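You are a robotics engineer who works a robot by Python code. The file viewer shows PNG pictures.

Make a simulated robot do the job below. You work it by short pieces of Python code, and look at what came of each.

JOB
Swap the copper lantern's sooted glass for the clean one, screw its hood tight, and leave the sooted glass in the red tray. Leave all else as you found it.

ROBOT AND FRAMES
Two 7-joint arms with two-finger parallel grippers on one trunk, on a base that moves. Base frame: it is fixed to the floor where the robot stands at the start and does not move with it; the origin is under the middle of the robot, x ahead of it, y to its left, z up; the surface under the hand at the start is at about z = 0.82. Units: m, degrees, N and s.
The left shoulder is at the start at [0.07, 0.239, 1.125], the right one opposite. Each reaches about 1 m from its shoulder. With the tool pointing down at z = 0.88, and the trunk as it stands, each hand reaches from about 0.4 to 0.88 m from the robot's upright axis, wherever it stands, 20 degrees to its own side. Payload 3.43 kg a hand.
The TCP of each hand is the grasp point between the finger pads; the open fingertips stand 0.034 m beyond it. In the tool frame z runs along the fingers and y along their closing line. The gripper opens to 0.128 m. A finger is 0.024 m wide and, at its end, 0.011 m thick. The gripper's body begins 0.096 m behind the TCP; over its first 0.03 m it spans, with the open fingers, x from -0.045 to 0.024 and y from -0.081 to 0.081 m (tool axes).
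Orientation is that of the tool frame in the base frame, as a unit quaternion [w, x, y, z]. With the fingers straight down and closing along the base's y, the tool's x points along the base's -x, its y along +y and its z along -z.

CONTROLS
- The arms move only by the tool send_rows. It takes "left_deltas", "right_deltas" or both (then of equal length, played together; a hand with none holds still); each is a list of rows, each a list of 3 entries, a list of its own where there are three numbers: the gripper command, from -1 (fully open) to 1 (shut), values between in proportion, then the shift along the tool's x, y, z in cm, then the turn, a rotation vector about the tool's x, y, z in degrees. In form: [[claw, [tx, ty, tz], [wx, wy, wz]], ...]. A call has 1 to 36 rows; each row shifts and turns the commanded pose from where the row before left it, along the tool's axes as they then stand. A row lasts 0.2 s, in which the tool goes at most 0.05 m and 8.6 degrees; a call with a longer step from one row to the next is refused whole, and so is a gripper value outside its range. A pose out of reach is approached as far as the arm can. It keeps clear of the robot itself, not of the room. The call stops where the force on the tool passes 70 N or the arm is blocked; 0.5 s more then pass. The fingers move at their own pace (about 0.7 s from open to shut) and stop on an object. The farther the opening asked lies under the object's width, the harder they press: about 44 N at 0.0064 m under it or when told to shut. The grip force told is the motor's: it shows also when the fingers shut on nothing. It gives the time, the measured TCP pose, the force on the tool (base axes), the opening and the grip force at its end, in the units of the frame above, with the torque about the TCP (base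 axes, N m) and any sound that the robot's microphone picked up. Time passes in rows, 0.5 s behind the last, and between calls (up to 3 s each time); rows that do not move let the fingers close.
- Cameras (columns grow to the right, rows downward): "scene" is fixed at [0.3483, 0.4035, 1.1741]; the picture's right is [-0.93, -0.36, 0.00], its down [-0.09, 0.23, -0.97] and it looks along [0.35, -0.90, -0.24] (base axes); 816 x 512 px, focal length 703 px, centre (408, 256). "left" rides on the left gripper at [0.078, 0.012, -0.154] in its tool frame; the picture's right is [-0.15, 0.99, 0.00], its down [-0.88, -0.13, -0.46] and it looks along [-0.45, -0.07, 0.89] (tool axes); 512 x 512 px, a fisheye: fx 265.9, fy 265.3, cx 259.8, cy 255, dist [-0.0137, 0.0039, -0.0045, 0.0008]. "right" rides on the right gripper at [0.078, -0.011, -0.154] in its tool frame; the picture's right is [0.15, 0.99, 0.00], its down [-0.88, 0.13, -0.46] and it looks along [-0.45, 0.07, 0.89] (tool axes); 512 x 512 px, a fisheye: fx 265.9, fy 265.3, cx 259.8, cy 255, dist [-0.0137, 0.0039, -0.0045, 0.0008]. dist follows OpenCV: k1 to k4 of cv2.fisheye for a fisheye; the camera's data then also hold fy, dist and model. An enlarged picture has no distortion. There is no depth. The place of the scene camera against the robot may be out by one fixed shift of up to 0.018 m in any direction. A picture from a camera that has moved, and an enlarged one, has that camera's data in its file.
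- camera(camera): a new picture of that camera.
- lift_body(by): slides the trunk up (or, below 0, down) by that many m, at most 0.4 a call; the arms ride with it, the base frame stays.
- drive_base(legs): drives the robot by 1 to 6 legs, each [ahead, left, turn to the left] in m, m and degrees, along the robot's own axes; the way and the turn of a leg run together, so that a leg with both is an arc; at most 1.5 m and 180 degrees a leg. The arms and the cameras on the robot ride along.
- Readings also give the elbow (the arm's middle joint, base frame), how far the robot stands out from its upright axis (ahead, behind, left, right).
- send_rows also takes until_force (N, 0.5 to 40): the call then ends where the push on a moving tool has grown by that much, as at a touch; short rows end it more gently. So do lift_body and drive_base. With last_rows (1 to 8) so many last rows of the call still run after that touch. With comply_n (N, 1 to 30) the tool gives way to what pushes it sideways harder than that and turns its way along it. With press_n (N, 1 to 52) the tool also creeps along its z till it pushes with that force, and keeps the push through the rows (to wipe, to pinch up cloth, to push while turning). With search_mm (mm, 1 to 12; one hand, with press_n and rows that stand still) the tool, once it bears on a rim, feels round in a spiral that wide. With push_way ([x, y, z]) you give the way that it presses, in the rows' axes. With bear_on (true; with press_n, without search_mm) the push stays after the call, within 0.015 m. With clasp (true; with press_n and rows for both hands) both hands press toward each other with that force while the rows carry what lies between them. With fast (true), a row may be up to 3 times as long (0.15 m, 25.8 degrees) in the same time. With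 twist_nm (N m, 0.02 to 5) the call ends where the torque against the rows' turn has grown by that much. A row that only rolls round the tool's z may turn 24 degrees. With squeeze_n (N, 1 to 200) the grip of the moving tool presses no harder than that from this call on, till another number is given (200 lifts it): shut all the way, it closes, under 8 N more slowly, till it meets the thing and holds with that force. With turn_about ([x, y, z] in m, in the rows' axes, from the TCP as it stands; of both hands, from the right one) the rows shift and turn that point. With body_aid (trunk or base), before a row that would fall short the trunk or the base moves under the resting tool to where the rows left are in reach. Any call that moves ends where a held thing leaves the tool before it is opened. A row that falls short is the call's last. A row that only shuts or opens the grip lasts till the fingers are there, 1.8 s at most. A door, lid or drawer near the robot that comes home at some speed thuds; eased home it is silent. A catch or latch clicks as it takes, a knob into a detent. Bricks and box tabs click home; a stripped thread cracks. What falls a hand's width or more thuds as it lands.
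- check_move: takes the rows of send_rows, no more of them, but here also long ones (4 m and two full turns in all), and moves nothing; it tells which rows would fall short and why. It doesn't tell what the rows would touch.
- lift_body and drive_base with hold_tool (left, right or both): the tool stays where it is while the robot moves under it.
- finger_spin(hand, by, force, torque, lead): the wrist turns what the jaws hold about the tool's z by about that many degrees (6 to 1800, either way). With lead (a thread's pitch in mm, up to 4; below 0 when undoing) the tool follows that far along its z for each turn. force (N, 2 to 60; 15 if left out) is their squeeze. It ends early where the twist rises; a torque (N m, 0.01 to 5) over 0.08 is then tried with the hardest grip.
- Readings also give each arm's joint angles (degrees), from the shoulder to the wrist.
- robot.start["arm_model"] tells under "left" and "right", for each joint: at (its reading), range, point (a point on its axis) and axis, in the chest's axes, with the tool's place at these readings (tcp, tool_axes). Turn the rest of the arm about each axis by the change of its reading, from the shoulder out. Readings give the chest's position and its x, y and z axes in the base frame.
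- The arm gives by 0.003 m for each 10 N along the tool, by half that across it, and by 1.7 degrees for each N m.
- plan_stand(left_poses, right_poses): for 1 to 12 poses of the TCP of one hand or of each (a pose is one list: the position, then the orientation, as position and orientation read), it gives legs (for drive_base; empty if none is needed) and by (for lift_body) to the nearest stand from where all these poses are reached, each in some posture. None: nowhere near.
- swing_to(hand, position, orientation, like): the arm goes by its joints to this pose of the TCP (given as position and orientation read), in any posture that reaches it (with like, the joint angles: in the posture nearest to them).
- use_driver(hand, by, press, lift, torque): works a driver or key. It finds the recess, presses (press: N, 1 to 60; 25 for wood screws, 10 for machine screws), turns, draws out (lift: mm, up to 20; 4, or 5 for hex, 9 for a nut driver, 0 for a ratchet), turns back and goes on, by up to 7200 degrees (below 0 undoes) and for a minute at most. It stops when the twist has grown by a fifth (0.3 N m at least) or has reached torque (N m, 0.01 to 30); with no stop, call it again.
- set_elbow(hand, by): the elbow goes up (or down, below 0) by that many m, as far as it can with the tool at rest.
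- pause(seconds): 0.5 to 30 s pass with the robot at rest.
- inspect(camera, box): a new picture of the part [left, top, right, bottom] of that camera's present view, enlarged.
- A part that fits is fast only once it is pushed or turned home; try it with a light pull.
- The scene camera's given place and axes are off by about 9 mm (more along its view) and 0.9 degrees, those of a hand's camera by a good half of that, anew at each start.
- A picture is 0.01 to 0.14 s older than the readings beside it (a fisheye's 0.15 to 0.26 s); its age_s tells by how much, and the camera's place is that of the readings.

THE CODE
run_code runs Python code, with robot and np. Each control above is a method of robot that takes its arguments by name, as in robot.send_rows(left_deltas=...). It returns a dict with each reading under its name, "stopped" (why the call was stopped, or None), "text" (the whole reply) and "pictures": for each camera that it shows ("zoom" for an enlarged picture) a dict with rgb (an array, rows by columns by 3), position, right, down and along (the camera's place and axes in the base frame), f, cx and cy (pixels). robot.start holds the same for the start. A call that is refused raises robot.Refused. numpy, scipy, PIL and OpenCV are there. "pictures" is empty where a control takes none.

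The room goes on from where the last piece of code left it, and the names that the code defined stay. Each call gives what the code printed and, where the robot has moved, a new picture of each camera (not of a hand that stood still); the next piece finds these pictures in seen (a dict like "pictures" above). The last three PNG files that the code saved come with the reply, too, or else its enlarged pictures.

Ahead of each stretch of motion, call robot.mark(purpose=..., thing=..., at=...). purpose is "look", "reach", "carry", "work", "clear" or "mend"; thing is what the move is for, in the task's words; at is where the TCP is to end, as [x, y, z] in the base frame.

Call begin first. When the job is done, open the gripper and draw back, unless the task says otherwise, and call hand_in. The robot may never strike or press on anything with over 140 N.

Request:
begin()

```text
The code runs in /workdir/runs/start0.
time_s: 0.0
left_position: [0.5884, -0.0381, 1.1538]
left_orientation: [0.0, 0.0, 1.0, 0.001]
left_wrist_force: [-0.1, -0.2, -0.2]
left_ft_torque: [-0.04, -0.04, 0.04]
left_width: 0.1281
left_grip_force: 0.2
left_joint angles: [104.3, 5.5, -68.2, 77.3, 99.8, -115.2, 76.7]
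left_elbow: [0.4825, 0.2481, 1.2439]
right_position: [0.379, -0.4693, 1.1431]
right_orientation: [-0.002, 0.0, 1.0, 0.0]
right_wrist_force: [0.8, 0.7, -0.1]
right_ft_torque: [0.03, 0.01, -0.02]
right_width: 0.1282
right_grip_force: 0.0
right_joint angles: [6.7, 116.2, 16.0, 117.8, -56.1, 96.4, -148.0]
right_elbow: [0.0783, -0.6195, 1.326]
trunk travel left (down, up): [-0.606, 0.334]
robot x, y, heading: [-0.0014, 0.0016, 0.1]
stands out: [0.636, 0.299, 0.328, 0.709]
chest position: [0.0046, -0.0035, 1.1242]
chest axes: [[1.0, 0.0, -0.0033], [0.0, 1.0, 0.002], [0.0033, -0.002, 1.0]]
at 0 s; pictures: scene, right, left
```

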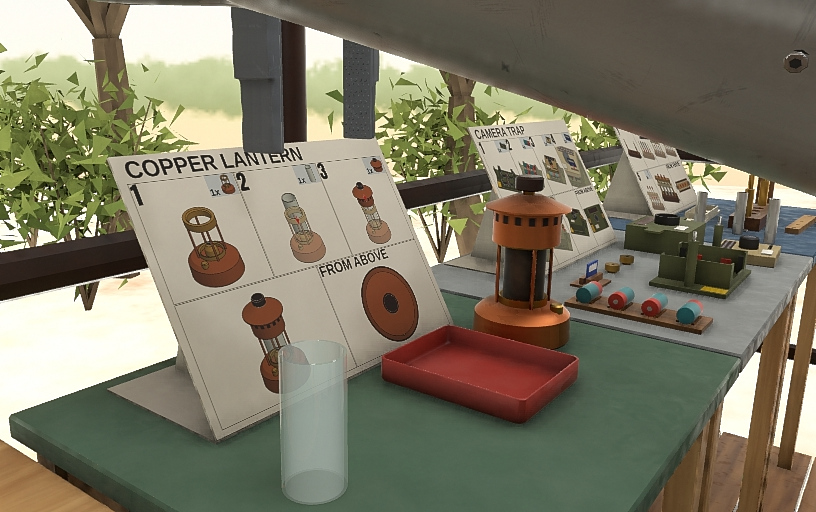

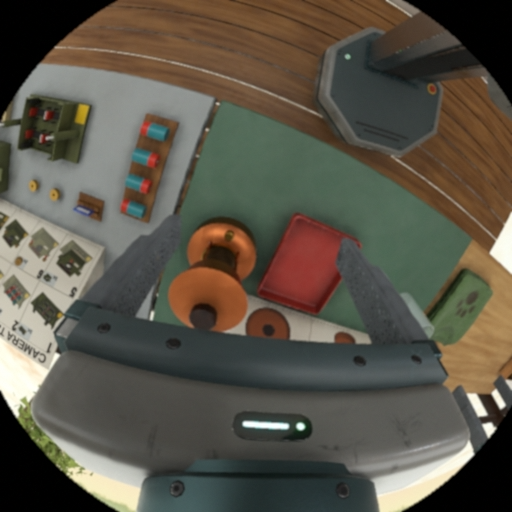

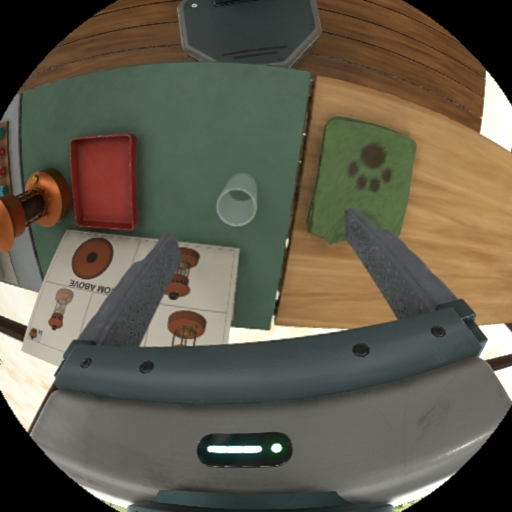

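```python
import numpy as np, json
from PIL import Image
print(robot.start.keys())
for k,v in robot.start['pictures'].items():
    print(k,{a:(b if a!='rgb' else b.shape) for a,b in v.items()})
print(robot.start['arm_model'])
r=robot.inspect(camera='scene',box=[440,160,620,360]); Z1=r['pictures']['zoom']; Image.fromarray(Z1['rgb']).save('a.png')
print(r['text'], {a:(b if a!='rgb' else b.shape) for a,b in Z1.items()})
r=robot.inspect(camera='scene',box=[100,130,460,440]); Z2=r['pictures']['zoom']; Image.fromarray(Z2['rgb']).save('b.png')
r=robot.inspect(camera='scene',box=[230,320,400,512]); Z3=r['pictures']['zoom']; Image.fromarray(Z3['rgb']).save('c.png')
```

```text
dict_keys(['stopped', 'text', 'time_s', 'left_position', 'left_orientation', 'left_wrist_force', 'left_ft_torque', 'left_width', 'left_grip_force', 'left_joint angles', 'left_elbow', 'right_position', 'right_orientation', 'right_wrist_force', 'right_ft_torque', 'right_width', 'right_grip_force', 'right_joint angles', 'right_elbow', 'trunk travel left (down, up)', 'robot x, y, heading', 'stands out', 'chest position', 'chest axes', 'pictures', 'arm_model'])
scene {'position': array([0.3483, 0.4035, 1.1741]), 'right': array([-0.9322, -0.3619,  0.    ]), 'down': array([-0.0879,  0.2264, -0.9701]), 'along': array([ 0.3511, -0.9043, -0.2428]), 'f': 703.4, 'cx': 408.0, 'cy': 256.0, 'age_s': 0.013, 'rgb': (512, 816, 3)}
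right {'position': array([ 0.3019, -0.4805,  1.2962]), 'right': array([-0.1454,  0.9894,  0.0023]), 'down': array([0.8814, 0.1285, 0.4545]), 'along': array([ 0.4494,  0.0682, -0.8907]), 'f': 265.9, 'cx': 259.8, 'cy': 255.0, 'fy': 265.3, 'dist': array([-0.0137,  0.0039, -0.0045,  0.0008]), 'model': 'fisheye', 'age_s': 0.166, 'rgb': (512, 512, 3)}
left {'position': array([ 0.5104, -0.0268,  1.3066]), 'right': array([ 1.464e-01,  9.892e-01, -7.000e-04]), 'down': array([ 0.8808, -0.13  ,  0.4553]), 'along': array([ 0.4503, -0.0672, -0.8904]), 'f': 265.9, 'cx': 259.8, 'cy': 255.0, 'fy': 265.3, 'dist': array([-0.0137,  0.0039, -0.0045,  0.0008]), 'model': 'fisheye', 'age_s': 0.24, 'rgb': (512, 512, 3)}
{'left': {'at': [104.31, 5.54, -68.18, 77.27, 99.79, -115.21, 76.67], 'range': [[-66.0, 170.0], [-23.0, 147.0], [-147.0, 147.0], [2.0, 144.0], [-164.0, 164.0], [-115.0, 115.0], [-172.0, 172.0]], 'point': [[0.0663, 0.1655, 0.0003], [0.0663, 0.2416, 0.0001], [0.1901, 0.2541, 0.0321], [0.4789, 0.2531, 0.1193], [0.5318, 0.1681, 0.1707], [0.579, -0.0331, 0.269], [0.5793, -0.0333, 0.214]], 'axis': [[0.0, -1.0, 0.002], [-0.2503, 0.0019, 0.9682], [-0.9636, -0.0971, -0.249], [0.2671, -0.3717, -0.8891], [-0.2062, 0.8792, -0.4295], [-0.9731, -0.2305, -0.0048], [-0.0056, 0.0028, 1.0]], 'slides': [False, False, False, False, False, False, False], 'tcp': [0.5804, -0.0338, 0.033], 'tool_axes': [[-1.0, 0.0, -0.0056], [0.0, 1.0, -0.0028], [0.0056, -0.0028, -1.0]]}, 'right': {'at': [6.7, 116.21, 16.05, 117.81, -56.14, 96.37, -148.03], 'range': [[-66.0, 170.0], [-23.0, 147.0], [-147.0, 147.0], [2.0, 144.0], [-164.0, 164.0], [-115.0, 115.0], [-172.0, 172.0]], 'point': [[0.0663, -0.1611, 0.0009], [0.0663, -0.2372, 0.001], [0.0595, -0.3524, 0.0576], [0.0738, -0.6172, 0.2014], [0.177, -0.5845, 0.232],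 [0.3698, -0.4639, 0.2581], [0.3701, -0.4641, 0.2031]], 'axis': [[0.0, -1.0, 0.002], [-0.9928, -0.0002, -0.1199], [-0.053, -0.8963, 0.4403], [-0.3778, 0.4261, 0.822], [0.8423, 0.5267, 0.1141], [-0.5297, 0.8482, -0.0054], [0.0055, -0.0029, -1.0]], 'slides': [False, False, False, False, False, False, False], 'tcp': [0.3711, -0.4646, 0.0221], 'tool_axes': [[-1.0, -0.0002, -0.0055], [-0.0002, 1.0, -0.0029], [0.0055, -0.0029, -1.0]]}}
2.56 times; it has an f, cx and cy of its own {'position': array([0.3483, 0.4035, 1.1741]), 'right': array([-0.9322, -0.3619,  0.    ]), 'down': array([-0.0879,  0.2264, -0.9701]), 'along': array([ 0.3511, -0.9043, -0.2428]), 'f': 1800.6, 'cx': 95.7, 'cy': 245.8, 'age_s': 0.013, 'rgb': (512, 816, 3)}
at 0 s; pictures: a.png, b.png, c.png
```

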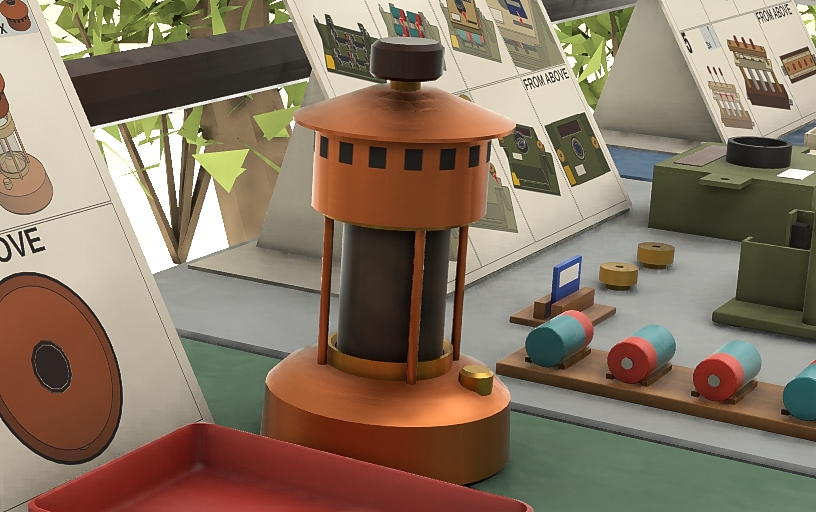

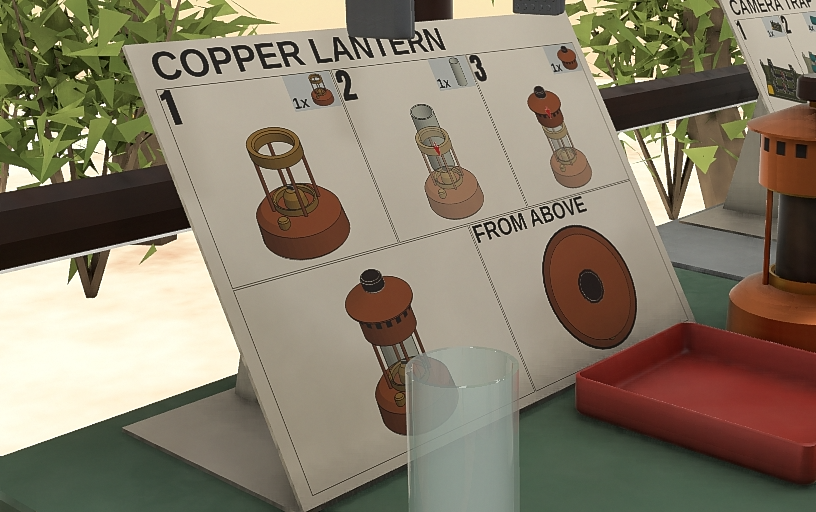

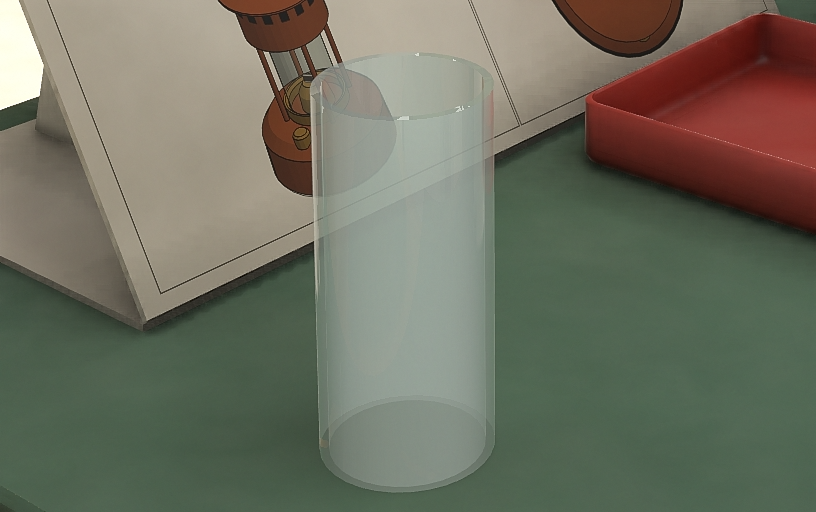

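```python
def insp(cam,box,name):
    r=robot.inspect(camera=cam,box=box); Z=r['pictures']['zoom']; Image.fromarray(Z['rgb']).save(name); print(r['text'],Z['rgb'].shape); return Z
Z4=insp('scene',[165,195,265,295],'a.png')
Z5=insp('scene',[265,180,350,270],'b.png')
Z6=insp('scene',[335,170,415,250],'c.png')
```

```text
5.12 times; it has an f, cx and cy of its own (512, 816, 3)
5.69 times; it has an f, cx and cy of its own (512, 816, 3)
6.40 times; it has an f, cx and cy of its own (512, 816, 3)
at 0 s; pictures: a.png, b.png, c.png
```

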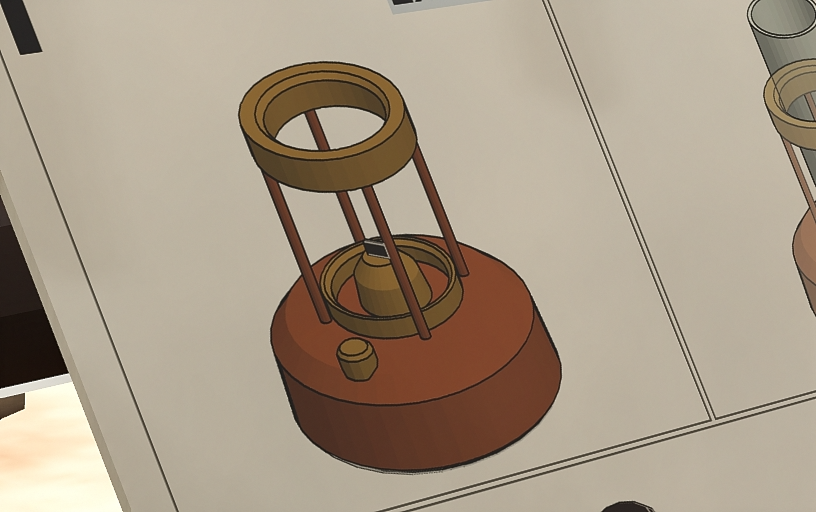

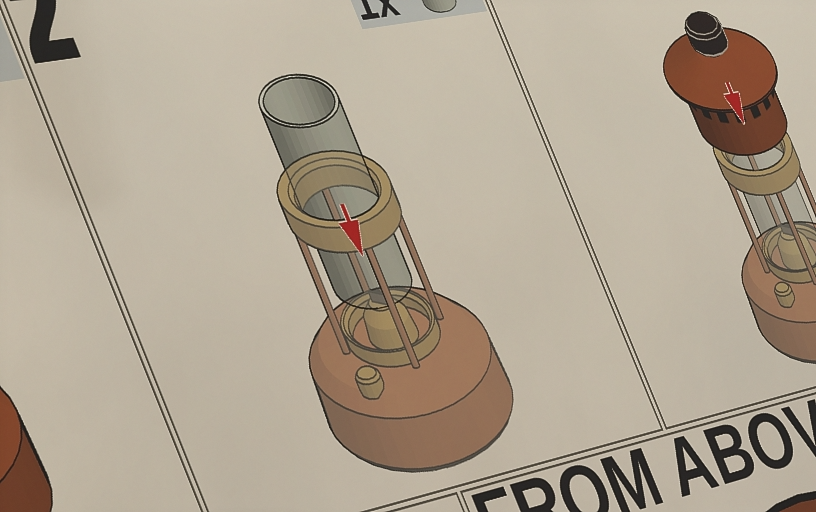

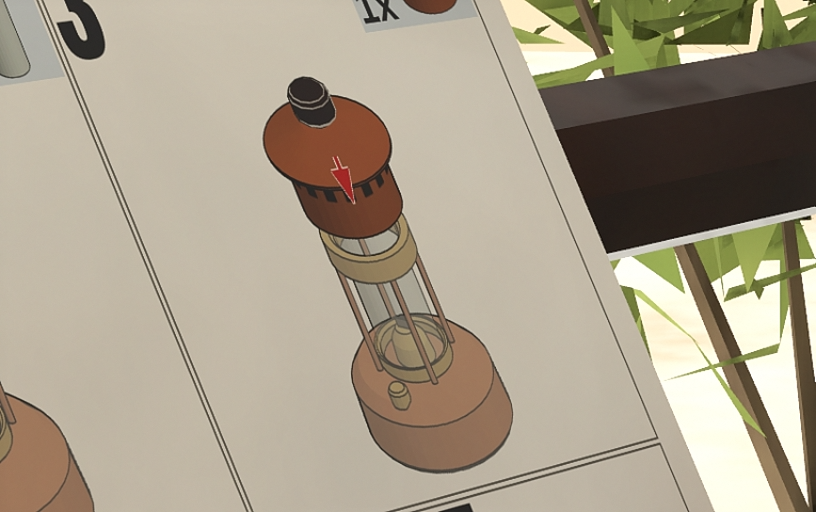

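```python
R1=insp('right',[150,205,280,335],'a.png')
L1=insp('left',[0,120,150,270],'b.png')
L2=insp('left',[190,155,285,250],'c.png')
```

```text
3.60 times; it has an f, cx and cy of its own (512, 512, 3)
0.86 times; it has an f, cx and cy of its own (512, 512, 3)
4.96 times; it has an f, cx and cy of its own (512, 512, 3)
at 0 s; pictures: a.png, b.png, c.png
```

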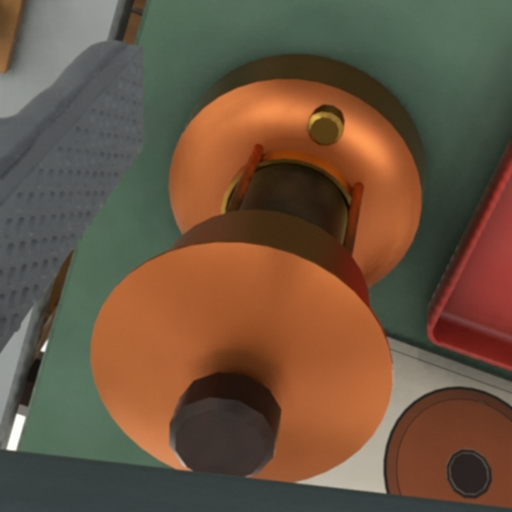

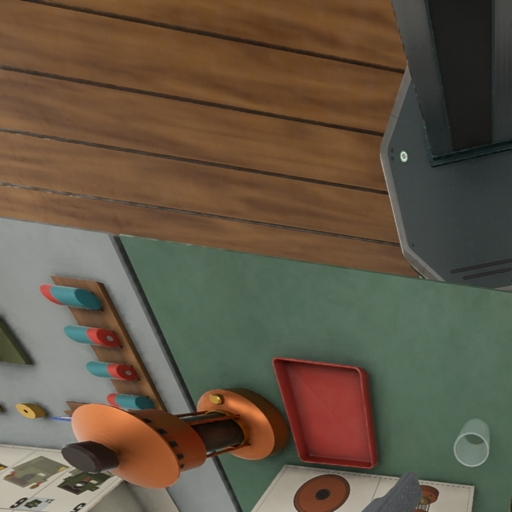

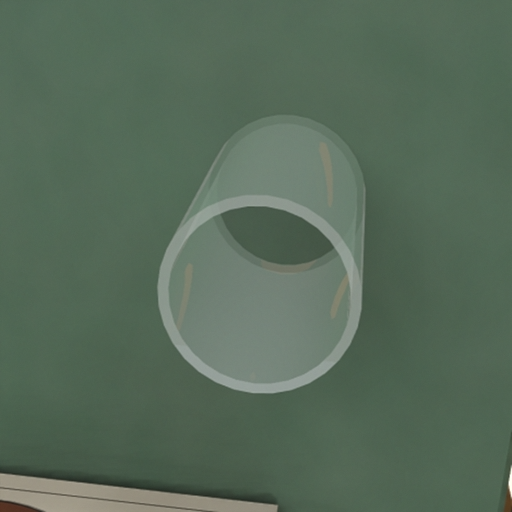

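```python
import cv2
from scipy.spatial.transform import Rotation as Rot
from scipy.optimize import least_squares
from PIL import ImageDraw
def ray(P,u,v):
    if P.get('model')=='fisheye':
        K=np.array([[P['f'],0,P['cx']],[0,P['fy'],P['cy']],[0,0,1]])
        x,y=cv2.fisheye.undistortPoints(np.array([[[u,v]]],float),K,np.array(P['dist'])).ravel()
    else:
        x=(u-P['cx'])/P['f']; y=(v-P['cy'])/P.get('fy',P['f'])
    d=np.array(P['along'])+x*np.array(P['right'])+y*np.array(P['down'])
    return np.array(P['position'],float), d/np.linalg.norm(d)
def proj(P,X):
    X=np.atleast_2d(X)-np.array(P['position'])
    c=np.stack([X@P['right'],X@P['down'],X@P['along']],1)
    if P.get('model')=='fisheye':
        r=np.hypot(c[:,0],c[:,1]); th=np.arctan2(r,c[:,2]); k=P['dist']
        td=th*(1+k[0]*th**2+k[1]*th**4+k[2]*th**6+k[3]*th**8)
        return np.stack([P['cx']+P['f']*td*c[:,0]/r,P['cy']+P['fy']*td*c[:,1]/r],1)
    return np.stack([P['cx']+P['f']*c[:,0]/c[:,2],P['cy']+P.get('fy',P['f'])*c[:,1]/c[:,2]],1)
def onz(P,u,v,z):
    o,d=ray(P,u,v); return o+d*(z-o[2])/d[2]
def tri(*obs):
    A=np.zeros((3,3));b=np.zeros(3);rs=[]
    for P,u,v in obs:
        o,d=ray(P,u,v); M=np.eye(3)-np.outer(d,d); A+=M;b+=M@o; rs.append((o,M))
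    X=np.linalg.solve(A,b)
    return X,[round(float(np.linalg.norm(M@(X-o))),4) for o,M in rs]
np.set_printoptions(precision=4,suppress=True)
S0=robot.start['pictures']['scene'];R0=robot.start['pictures']['right'];L0=robot.start['pictures']['left']
for Z in (R1,L1,L2): print({a:(b if a!='rgb' else b.shape) for a,b in Z.items()})
print('knob top',tri((Z1,407,42),(R1,222,434),(L1,82,457)))
print('knob top RL',tri((R1,222,434),(L1,82,457)))
print('filler top',tri((Z1,476,371),(R1,325,128),(L1,215,399)))
print('glass top',tri((Z3,402,87),(L2,260,294)))
print('glass bot',tri((Z3,407,443),(L2,287,194)))
L3=insp('left',[60,120,150,240],'a.png')
R2=insp('right',[245,200,370,325],'b.png')
Z7=insp('scene',[370,310,590,440],'c.png')
```

```text
{'position': array([ 0.3019, -0.4805,  1.2962]), 'right': array([-0.1454,  0.9894,  0.0023]), 'down': array([0.8814, 0.1285, 0.4545]), 'along': array([ 0.4494,  0.0682, -0.8907]), 'f': 956.7, 'cx': 435.8, 'cy': 194.0, 'age_s': 0.166, 'rgb': (512, 512, 3)}
{'position': array([ 0.5104, -0.0268,  1.3066]), 'right': array([ 0.1464,  0.9892, -0.0007]), 'down': array([ 0.8808, -0.13  ,  0.4553]), 'along': array([ 0.4503, -0.0672, -0.8904]), 'f': 229.3, 'cx': 491.5, 'cy': 491.5, 'age_s': 0.24, 'rgb': (512, 512, 3)}
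{'position': array([ 0.5104, -0.0268,  1.3066]), 'right': array([ 0.1464,  0.9892, -0.0007]), 'down': array([ 0.8808, -0.13  ,  0.4553]), 'along': array([ 0.4503, -0.0672, -0.8904]), 'f': 1318.9, 'cx': 376.6, 'cy': 536.7, 'age_s': 0.24, 'rgb': (512, 512, 3)}
knob top (array([ 0.5289, -0.5181,  1.0484]), [0.0054, 0.0024, 0.0034])
knob top RL (array([ 0.5261, -0.5188,  1.0474]), [0.0007, 0.0007])
filler top (array([ 0.4831, -0.5041,  0.8828]), [0.0045, 0.0012, 0.0049])
glass top (array([ 0.6127, -0.0723,  0.957 ]), [0.0037, 0.0037])
glass bot (array([ 0.614 , -0.072 ,  0.8342]), [0.0049, 0.0049])
2.86 times; it has an f, cx and cy of its own (512, 512, 3)
3.76 times; it has an f, cx and cy of its own (512, 512, 3)
3.71 times; it has an f, cx and cy of its own (512, 816, 3)
at 0 s; pictures: a.png, b.png, c.png
```

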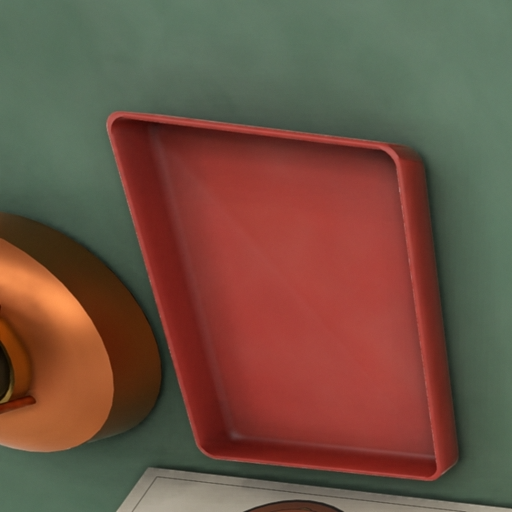

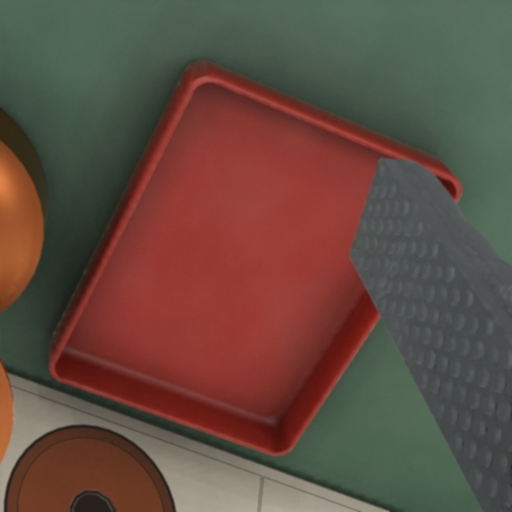

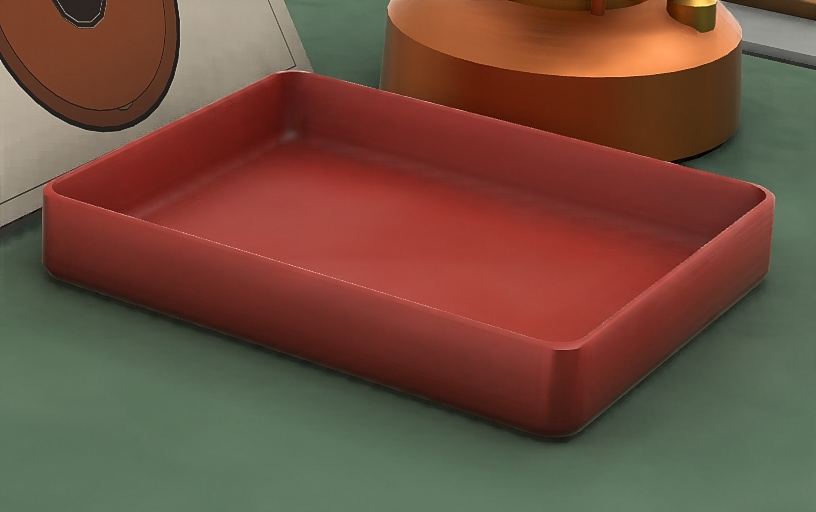

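```python
C={'A':[(Z7,772,190),(L3,112,114),(R2,202,74)],'B':[(Z7,568,349),(L3,402,150),(R2,460,183)],'C':[(Z7,44,187),(L3,440,476),(R2,283,453)],'D':[(Z7,293,71),(L3,203,455),(R2,53,375)]}
for k,v in C.items(): print(k,tri(*v),tri(*v[1:]))
# table corners
for z in (0.82,):
    print('table near right',onz(R0,222,102,z),onz(L1,119,235,z),tri((R0,222,102),(L1,119,235)), onz(S0,741,359,z))
    print('table near left',onz(L0,310,72,z),'far left',onz(L0,271,329,z),onz(S0,10,415,z))
    print('card foot',onz(L0,240,248,z),onz(L0,67,230,z),onz(S0,217,441,z))
    print('glass bottom',onz(L2,287,194,z),onz(Z3,407,443,z))
print('card top right',tri((S0,377,139),(L0,22,350)))
print('card foot left',tri((S0,217,441),(L0,240,248)))
Z8=insp('scene',[470,170,590,260],'a.png')
Z9=insp('scene',[465,265,585,355],'b.png')
```

```text
A (array([ 0.4371, -0.3909,  0.857 ]), [0.0048, 0.0055, 0.002]) (array([ 0.4346, -0.3915,  0.8565]), [0.0033, 0.0033])
B (array([ 0.4736, -0.2534,  0.8555]), [0.0046, 0.0059, 0.0032]) (array([ 0.4719, -0.2535,  0.8517]), [0.0039, 0.0039])
C (array([ 0.6487, -0.2996,  0.8586]), [0.0061, 0.0047, 0.0026]) (array([ 0.6468, -0.3004,  0.8553]), [0.0019, 0.0019])
D (array([ 0.6124, -0.4362,  0.8594]), [0.0036, 0.0032, 0.0006]) (array([ 0.6101, -0.4364,  0.8603]), [0.0012, 0.0012])
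table near right [ 0.2586 -0.5514  0.82  ] [ 0.2415 -0.5587  0.82  ] (array([ 0.2543, -0.5468,  0.8332]), [0.0061, 0.0061]) [ 0.2534 -0.5557  0.82  ]
table near left [0.4109 0.0769 0.82  ] far left [ 0.9647 -0.0663  0.82  ] [ 1.0063 -0.0933  0.82  ]
card foot [ 0.7348 -0.101   0.82  ] [ 0.6218 -0.5124  0.82  ] [ 0.7615 -0.1273  0.82  ]
glass bottom [ 0.6124 -0.0753  0.82  ] [ 0.6303 -0.0909  0.82  ]
card top right (array([ 0.7571, -0.5285,  1.0921]), [0.0006, 0.0006])
card foot left (array([ 0.7305, -0.0957,  0.841 ]), [0.0054, 0.0054])
5.69 times; it has an f, cx and cy of its own (512, 816, 3)
5.69 times; it has an f, cx and cy of its own (512, 816, 3)
at 0 s; pictures: a.png, b.png
```

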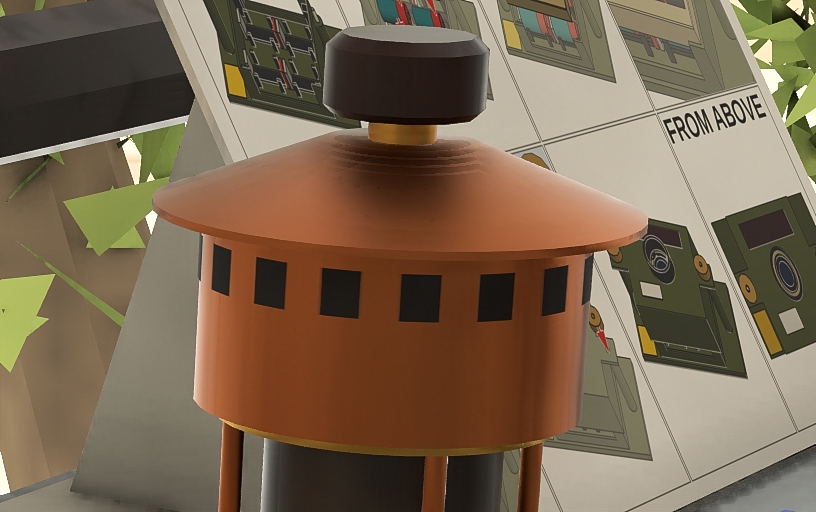

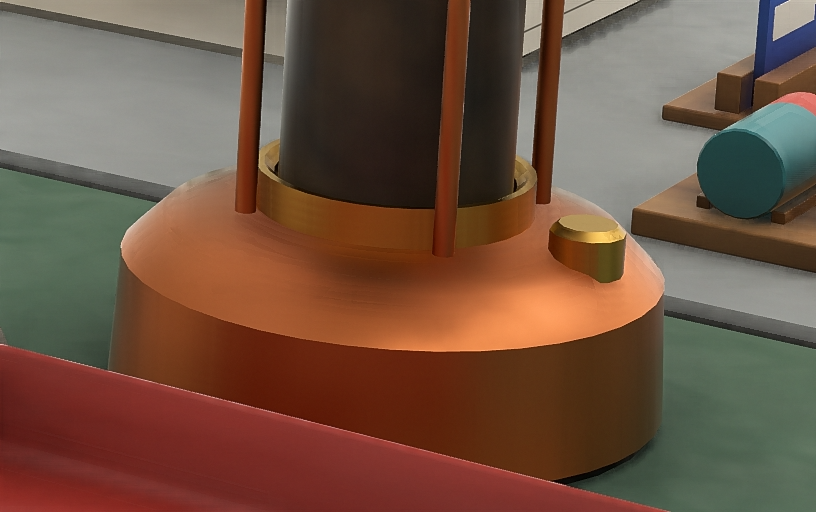

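```python
def sil(P,ul,ur,v,c):
    # radius & height from silhouette extremes for axis at c(x,y)
    out=[]
    for u in (ul,ur):
        vv=v if np.isscalar(v) else (v[0] if u==ul else v[1])
        o,d=ray(P,u,vv); dh=d[:2]/np.linalg.norm(d[:2]); t=(np.array(c)-o[:2])@dh
        X=o+d*t/np.linalg.norm(d[:2]); out.append(X)
    return round(float(np.linalg.norm(out[0][:2]-out[1][:2])),4),(out[0]+out[1])/2
def front(P,u,v,c,r):
    o,d=ray(P,u,v); dh=d[:2]/np.linalg.norm(d[:2]); t=(np.array(c)-o[:2])@dh-r
    return (o+d*t/np.linalg.norm(d[:2]))
c=(0.527,-0.518)
print('knob',sil(Z8,324,489,70,c),'top',front(Z8,407,35,c,0),'knob lower front',front(Z8,405,124,c,0.016))
print('brim',sil(Z8,153,648,(200,220),c))
print('hood',sil(Z8,193,580,(398,415),c),'bottom',front(Z8,387,449,c,0.04))
print('ring bottom',front(Z8,387,455,c,0.038))
print('glass',sil(Z9,281,518,100,c))
print('base',sil(Z9,120,665,(250,285),c),front(Z9,390,351,c,0.06))
print('base bottom',sil(Z9,106,662,(390,425),c))
print('seat',sil(Z9,258,537,(160,175),c), front(Z9,395,208,c,0.031),front(Z9,395,251,c,0.031))
g=(0.613,-0.072)
print('clean top',sil(Z3,310,494,(90,82),g),'bottom',sil(Z3,319,495,(448,438),g))
for nm,P,pts,z in [('gtop',L2,[(158,294),(362,294),(260,195),(260,393)],0.955),('base',R1,[(169,180),(422,200),(296,78)],0.865),('brim',R1,[(91,355),(392,370),(240,241)],1.005),('knob',R1,[(170,430),(280,420)],1.04)]:
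    X=np.array([onz(P,*p,z) for p in pts]); print(nm,X,np.linalg.norm(X[0]-X[1]),(X[0]+X[1])/2)
```

```text
knob (0.0377, array([ 0.5331, -0.5164,  1.043 ])) top [ 0.5334 -0.5167  1.0511] knob lower front [ 0.5298 -0.5011  1.0328]
brim (0.114, array([ 0.533 , -0.5132,  1.0106]))
hood (0.0904, array([ 0.5344, -0.5143,  0.9633])) bottom [ 0.526  -0.4774  0.9619]
ring bottom [ 0.5264 -0.4794  0.96  ]
glass (0.0562, array([ 0.5357, -0.5154,  0.9053]))
base (0.1304, array([ 0.5355, -0.5116,  0.8641])) [ 0.5236 -0.4575  0.8624]
base bottom (0.1342, array([ 0.5361, -0.5112,  0.8282]))
seat (0.0665, array([ 0.5355, -0.5151,  0.8884])) [ 0.5296 -0.4858  0.8876] [ 0.5292 -0.4859  0.877 ]
clean top (0.0558, array([ 0.6149, -0.0693,  0.9587])) bottom (0.0561, array([ 0.617 , -0.0681,  0.8364]))
gtop [[ 0.6057 -0.1016  0.955 ]
 [ 0.6138 -0.0464  0.955 ]
 [ 0.5833 -0.069   0.955 ]
 [ 0.6381 -0.0794  0.955 ]] 0.055830444572829575 [ 0.6098 -0.074   0.955 ]
base [[ 0.531  -0.5811  0.865 ]
 [ 0.5239 -0.4539  0.865 ]
 [ 0.4677 -0.5224  0.865 ]] 0.12742658486857836 [ 0.5274 -0.5175  0.865 ]
brim [[ 0.5342 -0.5758  1.005 ]
 [ 0.5249 -0.4637  1.005 ]
 [ 0.477  -0.5234  1.005 ]] 0.11248091384076025 [ 0.5296 -0.5198  1.005 ]
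knob [[ 0.5344 -0.538   1.04  ]
 [ 0.5246 -0.501   1.04  ]] 0.03835441965612203 [ 0.5295 -0.5195  1.04  ]
at 0 s; pictures: none, as the robot has not moved
```

```python
c=np.array([0.5275,-0.518])
for nm,P,p,z in [('post1',R1,(259,149),0.876),('post2',R1,(358,187),0.876),('filler',R1,(325,128),0.883)]:
    X=onz(P,*p,z); d=X[:2]-c; print(nm,X,np.linalg.norm(d),np.degrees(np.arctan2(d[1],d[0])))
a=onz(R1,259,149,.876);b=onz(R1,358,187,.876);print('side',np.linalg.norm(a-b),np.degrees(np.arctan2(*(b-a)[1::-1])))
# scene: lateral offsets of posts
o,d0=ray(Z9,397,205);az0=np.arctan2(d0[1],d0[0])
for p in [(245,212),(443,255),(543,203)]:
    o,d=ray(Z9,*p);print((np.arctan2(d[1],d[0])-az0)*0.938, np.degrees(az0))
def q2R(q): return Rot.from_quat([q[1],q[2],q[3],q[0]]).as_matrix()
def R2q(R):
    q=Rot.from_matrix(R).as_quat(); return [float(q[3]),float(q[0]),float(q[1]),float(q[2])]
Rdown=np.diag([-1.,1,-1])
def Rz(a): return Rot.from_euler('z',a,degrees=True).as_matrix()
def Rside(az,p): # pitch p below horizontal, camera below
    return Rz(az)@Rot.from_euler('y',-(90-p),degrees=True).as_matrix()@Rdown
AM=robot.start['arm_model']
def fk(hand,q,st):
    m=AM[hand];R=np.eye(3);t=np.zeros(3);pts=[]
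    for i in range(7):
        p=np.array(m['point'][i]);ax=np.array(m['axis'][i]);ax=ax/np.linalg.norm(ax)
        pts.append(R@p+t)
        Ri=Rot.from_rotvec(ax*np.radians(q[i]-m['at'][i])).as_matrix()
        t=t+R@(p-Ri@p);R=R@Ri
    Cx=np.array(st['chest axes']).T;cp=np.array(st['chest position'])
    return Cx@(R@np.array(m['tcp'])+t)+cp, Cx@R@np.array(m['tool_axes']).T, np.array(pts)@Cx.T+cp
def ik(hand,p,R,q0,st,w=0.0002):
    lo,hi=np.array(AM[hand]['range']).T
    def f(q):
        P,Q,_=fk(hand,q,st); return np.r_[(P-p)*10,Rot.from_matrix(Q@R.T).as_rotvec()*3,w*(q-q0)]
    s=least_squares(f,np.clip(q0,lo+.5,hi-.5),bounds=(lo,hi)); return s.x,np.linalg.norm(s.fun[:6])
st=robot.start
for h in('left','right'): print(fk(h,st[h+'_joint angles'],st)[:2],st[h+'_position'])
def pose(st,h): return np.array(st[h+'_position']),q2R(st[h+'_orientation'])
def delta(p0,R0,p1,R1,g): return [float(g),[float(x) for x in R0.T@(np.array(p1)-p0)*100],[float(x) for x in np.degrees(Rot.from_matrix(R0.T@R1).as_rotvec())]]
def chain(st,h,ps):
    p,R=pose(st,h);rows=[]
    for p1,Ra in ps: rows.append(delta(p,R,p1,Ra,-1));p,R=np.array(p1),Ra
    return rows
RL=Rside(-62,28);print(RL)
hold=np.r_[c,0.92]-0.012*RL[:,2]
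ps=[(hold-0.1*RL[:,2],RL),(hold,RL),(hold+[0,0,0.075],RL),(hold+[0,0,0.2],RL),([0.54,-0.345,1.1],RL),([0.54,-0.345,0.95],RL),([0.6,-0.065,0.95],RL)]
print(robot.check_move(left_deltas=chain(st,'left',ps))['text'])
q=np.array(st['left_joint angles'])
for p,R in ps:
    q,e=ik('left',np.array(p),R,q,st);print(q.round(0),round(e,4),fk('left',q,st)[2][[3,5]].round(3).tolist())
```

```text
post1 [ 0.5021 -0.5361  0.876 ] 0.03115280596261869 -144.53405216753342
post2 [ 0.5156 -0.4867  0.876 ] 0.033482142143868784 110.812100851795
filler [ 0.4835 -0.5053  0.883 ] 0.045776029239561096 163.8312894483586
side 0.0511790626747099 74.73295707568151
0.03643427882632057 -78.50645234065506
-0.011483308649149999 -78.50645234065506
-0.03457344645962177 -78.50645234065506
(array([ 0.5848, -0.0378,  1.1549]), array([[-1.    ,  0.0006,  0.0022],
       [ 0.0006,  1.    , -0.0004],
       [-0.0022, -0.0004, -1.    ]])) [0.5884, -0.0381, 1.1538]
(array([ 0.3755, -0.4682,  1.1439]), array([[-1.    ,  0.0007,  0.0007],
       [ 0.0008,  1.    , -0.0003],
       [-0.0007, -0.0003, -1.    ]])) [0.379, -0.4693, 1.1431]
[[-0.2204  0.8829  0.4145]
 [ 0.4145  0.4695 -0.7796]
 [-0.8829  0.     -0.4695]]
left hand would fall short: row 2, 3, 4 (row 2: joint 2 at its end (1 is at the shoulder); short by 0.033 m and 0.0 degrees; another posture of the arm reaches the last pose; with body_aid the robot looks for a place from which the rows are in reach)
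[ 82. -17. -89.  93.  30. -56.  63.] 0.0001 [[0.466, 0.081, 1.066], [0.383, -0.247, 1.083]]
[ 75. -23. -90.  74.  29. -43.  54.] 0.2466 [[0.44, 0.041, 1.029], [0.43, -0.297, 1.031]]
[ 87. -23. -90.  76.  39. -43.  58.] 0.2514 [[0.452, 0.041, 1.105], [0.431, -0.297, 1.106]]
[107. -23. -90.  74.  58. -40.  58.] 0.2457 [[0.437, 0.041, 1.234], [0.43, -0.297, 1.232]]
[104.  -4. -91.  99.  50. -46.  65.] 0.0001 [[0.484, 0.174, 1.225], [0.442, -0.161, 1.211]]
[ 87.  -5. -97.  99.  30. -46.  69.] 0.0 [[0.494, 0.171, 1.097], [0.442, -0.161, 1.061]]
[  93.   33. -105.  119.   33.  -27.   61.] 0.0001 [[0.448, 0.443, 1.139], [0.502, 0.119, 1.061]]
at 0 s; pictures: scene
```

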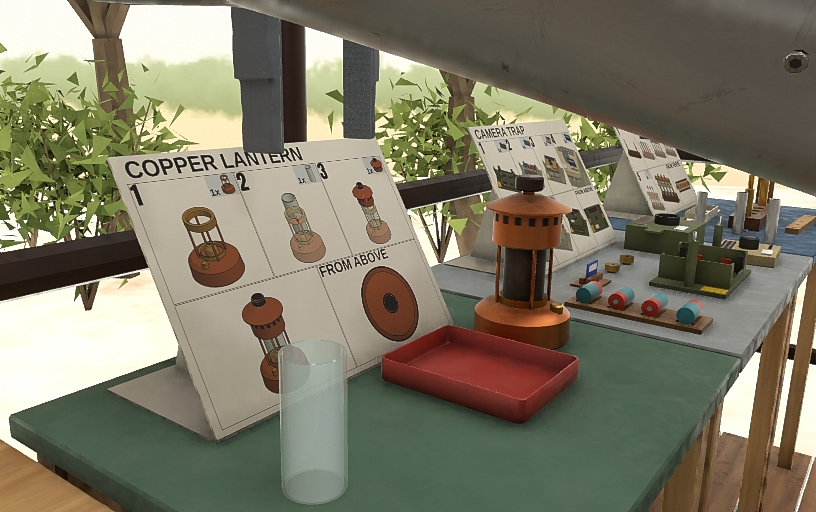

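```python
def fake(st,x,y,h):
    s=dict(st);R=Rz(h);s['chest position']=R@np.array(st['chest position'])+[x,y,0];s['chest axes']=(R@np.array(st['chest axes']).T).T;return s
for opt in [(0,0,-15),(-0.025,-0.1,-14)]:
    s=fake(st,*opt);print(opt)
    q=np.array(st['left_joint angles'])
    for p,R in ps:
        q,e=ik('left',np.array(p),R,q,s);print(q.round(0),round(e,4),fk('left',q,s)[2][[3,5]].round(3).tolist())
    q=np.array(st['right_joint angles'])
    for p,R in [(np.r_[c,1.12],Rz(-15)@Rdown),(np.r_[c,1.065],Rz(-110)@Rdown),([0.5,-0.7,1.13],Rz(-15)@Rdown)]:
        q,e=ik('right',np.array(p),R,q,s);print('R',q.round(0),round(e,4),fk('right',q,s)[2][[3,5]].round(3).tolist())
FR1=insp('right',[140,200,200,260],'t.png');FR2=insp('right',[320,225,380,285],'t.png')
FL1=insp('left',[140,222,200,282],'t.png');FL2=insp('left',[330,195,390,255],'t.png')
import os;os.remove('t.png')
Image.fromarray(np.vstack([np.hstack([FR1['rgb'],FR2['rgb']]),np.hstack([FL1['rgb'],FL2['rgb']])])).save('a.png')
# keep wide undistorted views of this stand for later calibration
VIEWS={'left':[],'right':[]}
def grab(h,st):
    zs=[robot.inspect(camera=h,box=b)['pictures']['zoom'] for b in ([90,80,260,250],[260,80,430,250],[90,200,260,370],[260,200,430,370],[175,160,345,330])]
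    VIEWS[h].append(dict(pose=pose(st,h),zs=zs,full=robot.camera(camera=h)['pictures'][h]))
grab('left',st);grab('right',st)
```

```text
(0, 0, -15)
[ 81.  -2. -88. 104.  26. -65.  70.] 0.0001 [[0.526, 0.059, 1.06], [0.383, -0.247, 1.083]]
[ 78. -10. -90.  83.  25. -52.  65.] 0.0 [[0.497, 0.006, 1.04], [0.425, -0.325, 1.036]]
[ 85. -10. -86.  85.  33. -56.  62.] 0.0 [[0.504, 0.003, 1.09], [0.425, -0.325, 1.111]]
[ 96. -11. -79.  82.  46. -60.  56.] 0.0 [[0.5, -0.001, 1.171], [0.425, -0.325, 1.236]]
[ 92.  11. -78. 111.  44. -65.  61.] 0.0 [[0.555, 0.151, 1.145], [0.442, -0.161, 1.211]]
[ 77.  12. -86. 112.  26. -60.  64.] 0.0 [[0.546, 0.159, 1.031], [0.442, -0.161, 1.061]]
[ 80.  54. -89. 130.  36. -39.  52.] 0.0001 [[0.48, 0.456, 1.075], [0.502, 0.119, 1.061]]
R [ -39.  146.   34.   80.  -46.   80. -159.] 0.0001 [[0.192, -0.532, 1.391], [0.527, -0.518, 1.356]]
R [-40. 147.  28.  85. -45.  71. -64.] 0.0001 [[0.2, -0.531, 1.386], [0.527, -0.518, 1.301]]
R [ -66.  130.   86.   57.  -85.  110. -172.] 0.0657 [[0.19, -0.621, 1.244], [0.496, -0.694, 1.365]]
(-0.025, -0.1, -14)
[ 77.  11. -83. 117.  27. -67.  64.] 0.0001 [[0.517, 0.06, 1.032], [0.383, -0.247, 1.083]]
[ 74.   3. -86.  99.  25. -56.  60.] 0.0 [[0.501, 0.004, 1.012], [0.425, -0.325, 1.036]]
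[ 81.   3. -82. 100.  33. -60.  59.] 0.0 [[0.511, -0.001, 1.064], [0.425, -0.325, 1.111]]
[ 92.   1. -75.  98.  46. -64.  55.] 0.0 [[0.512, -0.01, 1.15], [0.425, -0.325, 1.236]]
[ 88.  23. -73. 120.  49. -64.  55.] 0.0 [[0.529, 0.154, 1.122], [0.442, -0.161, 1.211]]
[ 72.  25. -80. 121.  30. -58.  56.] 0.0 [[0.512, 0.166, 1.008], [0.442, -0.161, 1.061]]
[ 77.  66. -86. 127.  56. -28.  28.] 0.0002 [[0.384, 0.435, 1.083], [0.502, 0.119, 1.061]]
R [ -46.  147.   51.   85.  -53.   84. -142.] 0.0001 [[0.207, -0.625, 1.371], [0.527, -0.518, 1.356]]
R [-47. 147.  46.  89. -54.  76. -46.] 0.0001 [[0.213, -0.628, 1.361], [0.527, -0.518, 1.301]]
R [ -50.  135.   55.   70.  -63.   96. -162.] 0.0002 [[0.165, -0.689, 1.319], [0.5, -0.7, 1.366]]
7.18 times; it has an f, cx and cy of its own (512, 512, 3)
7.18 times; it has an f, cx and cy of its own (512, 512, 3)
7.18 times; it has an f, cx and cy of its own (512, 512, 3)
6.99 times; it has an f, cx and cy of its own (512, 512, 3)
at 0 s; pictures: a.png
```

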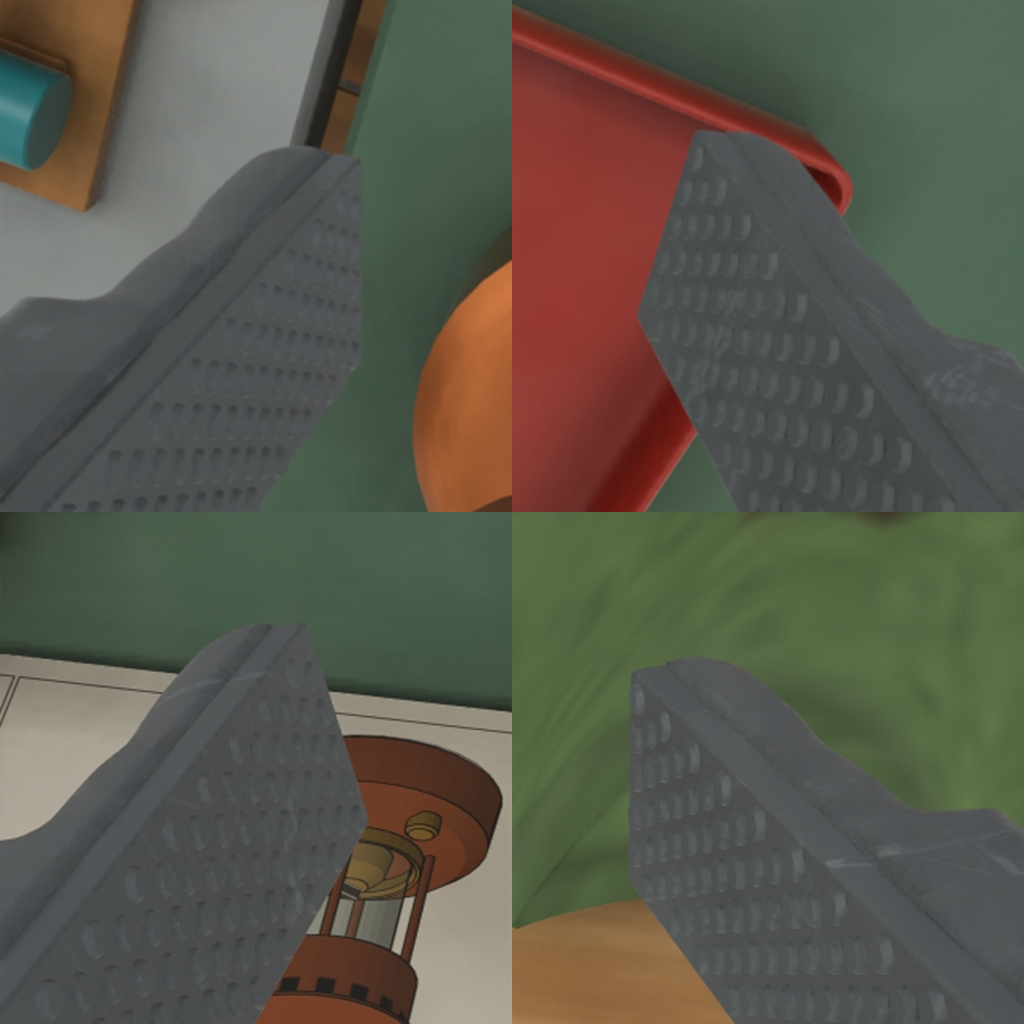

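```python
FING={'right':[(FR1,360,158),(FR1,361,363),(FR2,696-512,131),(FR2,638-512,317)],'left':[(FL1,305,624-512),(FL1,368,823-512),(FL2,632-512,671-512),(FL2,630-512,884-512)]}
for h in FING:
    p,R=pose(st,h)
    for P,u,v in FING[h]:
        o,d=ray(P,u,v);o=R.T@(o-p);d=R.T@d
        print(h,o+d*(0.034-o[2])/d[2],o)
```

```text
right [ 0.0073 -0.0608  0.034 ] [ 0.0777 -0.0112 -0.1528]
right [-0.0158 -0.0605  0.034 ] [ 0.0777 -0.0112 -0.1528]
right [0.0068 0.0658 0.034 ] [ 0.0777 -0.0112 -0.1528]
right [-0.0161  0.066   0.034 ] [ 0.0777 -0.0112 -0.1528]
left [ 0.0128 -0.0661  0.034 ] [ 0.078   0.0116 -0.1528]
left [-0.0112 -0.0663  0.034 ] [ 0.078   0.0116 -0.1528]
left [0.0122 0.0665 0.034 ] [ 0.078   0.0116 -0.1528]
left [-0.012   0.0664  0.034 ] [ 0.078   0.0116 -0.1528]
at 0 s; pictures: none, as the robot has not moved
```

```python
lp=[[float(x) for x in p]+R2q(R) for p,R in ps]
rps=[(np.r_[c,1.12],Rz(-60)@Rdown),(np.r_[c,1.065],Rz(-60)@Rdown),(np.r_[c,1.065],Rz(-150)@Rdown),([0.48,-0.7,1.13],Rz(-60)@Rdown)]
rp=[[float(x) for x in p]+R2q(R) for p,R in rps]
print(robot.plan_stand(left_poses=lp,right_poses=rp)['text'])
def ikm(hand,p,R,q0,st):
    lo,hi=np.array(AM[hand]['range']).T
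    def f(q):
        P,Q,_=fk(hand,q,st); n=(q-(lo+hi)/2)/((hi-lo)/2); n[6]=0
        return np.r_[(P-p)*100,Rot.from_matrix(Q@R.T).as_rotvec()*30,0.1*n**3]
    s=least_squares(f,np.clip(q0,lo+.5,hi-.5),bounds=(lo,hi)); return s.x,np.linalg.norm(s.fun[:6])
for opt in [(0,0,-15),(-0.025,-0.1,-14),(-0.04,-0.16,-14)]:
    s=fake(st,*opt);print(opt)
    q=np.array(st['right_joint angles'])
    for p,R in rps:
        q,e=ikm('right',np.array(p),R,q,s);print('R',q.round(0),round(e,4),fk('right',q,s)[2][[3,5]].round(3).tolist())
    q=np.array(st['left_joint angles'])
    for p,R in ps[1::2]+ps[-1:]:
        q,e=ikm('left',np.array(p),R,q,s);print('L',q.round(0),round(e,4),fk('left',q,s)[2][[3,5]].round(3).tolist())
print('base outline',[onz(L0,*p,0.2).round(2) for p in [(215,62),(290,66),(320,35),(181,40)]])
```

```text
legs: [[0.0, -0.075, 0.0]]
by: 0.0
(0, 0, -15)
R [ -45.  141.   48.   80.  -56.   87. -108.] 0.0006 [[0.192, -0.563, 1.354], [0.527, -0.518, 1.356]]
R [ -48.  139.   46.   85.  -58.   81. -106.] 0.0005 [[0.196, -0.573, 1.337], [0.527, -0.518, 1.301]]
R [-48. 139.  46.  85. -58.  81. -16.] 0.0005 [[0.196, -0.573, 1.337], [0.527, -0.518, 1.301]]
R [ -43.  136.   33.   60.  -53.   91. -135.] 0.0006 [[0.162, -0.587, 1.341], [0.48, -0.7, 1.366]]
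L [ 74. -10. -85.  83.  24. -54.  59.] 0.0002 [[0.491, 0.006, 1.013], [0.425, -0.325, 1.036]]
L [101. -10. -85.  82.  49. -55.  61.] 0.0003 [[0.498, 0.004, 1.204], [0.425, -0.325, 1.236]]
L [ 72.  11. -80. 112.  26. -63.  58.] 0.0001 [[0.538, 0.158, 1.0], [0.442, -0.161, 1.061]]
L [ 57.  50. -60. 130.  46. -51.  33.] 0.0003 [[0.46, 0.443, 0.975], [0.502, 0.119, 1.061]]
(-0.025, -0.1, -14)
R [-48. 145.  56.  85. -56.  87. -95.] 0.0007 [[0.21, -0.634, 1.357], [0.527, -0.518, 1.356]]
R [-51. 144.  53.  89. -59.  81. -93.] 0.0007 [[0.216, -0.644, 1.338], [0.527, -0.518, 1.301]]
R [-51. 144.  53.  89. -59.  81.  -3.] 0.0007 [[0.216, -0.644, 1.338], [0.527, -0.518, 1.301]]
R [ -41.  137.   39.   74.  -55.   89. -119.] 0.0005 [[0.143, -0.678, 1.354], [0.48, -0.7, 1.366]]
L [ 71.   3. -82.  99.  24. -58.  56.] 0.0001 [[0.494, 0.003, 0.99], [0.425, -0.325, 1.036]]
L [ 98.   3. -82.  98.  49. -58.  61.] 0.0001 [[0.51, -0.0, 1.192], [0.425, -0.325, 1.236]]
L [ 68.  24. -74. 121.  30. -61.  50.] 0.0001 [[0.503, 0.162, 0.98], [0.442, -0.161, 1.061]]
L [ 50.  62. -51. 127.  64. -42.  15.] 0.0002 [[0.37, 0.423, 0.995], [0.502, 0.119, 1.061]]
(-0.04, -0.16, -14)
R [-60. 147.  78.  85. -66.  96. -84.] 0.0032 [[0.242, -0.691, 1.305], [0.527, -0.518, 1.356]]
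R [-59. 147.  67.  89. -64.  86. -84.] 0.0014 [[0.238, -0.692, 1.31], [0.527, -0.518, 1.301]]
R [-59. 147.  67.  89. -64.  86.   6.] 0.0014 [[0.238, -0.692, 1.31], [0.527, -0.518, 1.301]]
R [ -42.  139.   45.   79.  -55.   88. -111.] 0.0005 [[0.143, -0.727, 1.358], [0.48, -0.7, 1.366]]
L [ 68.  10. -79. 106.  26. -59.  52.] 0.0001 [[0.485, 0.002, 0.974], [0.425, -0.325, 1.036]]
L [ 97.  11. -80. 106.  49. -59.  59.] 0.0001 [[0.509, -0.002, 1.179], [0.425, -0.325, 1.236]]
L [ 65.  32. -70. 125.  35. -58.  45.] 0.0002 [[0.473, 0.164, 0.972], [0.442, -0.161, 1.061]]
L [ 43.  68. -43. 124.  78. -38.  -0.] 0.0002 [[0.317, 0.397, 1.007], [0.502, 0.119, 1.061]]
base outline [array([ 0.19, -0.16,  0.2 ]), array([0.25, 0.13, 0.2 ]), array([0.11, 0.28, 0.2 ]), array([ 0.04, -0.28,  0.2 ])]
at 0 s; pictures: scene
```

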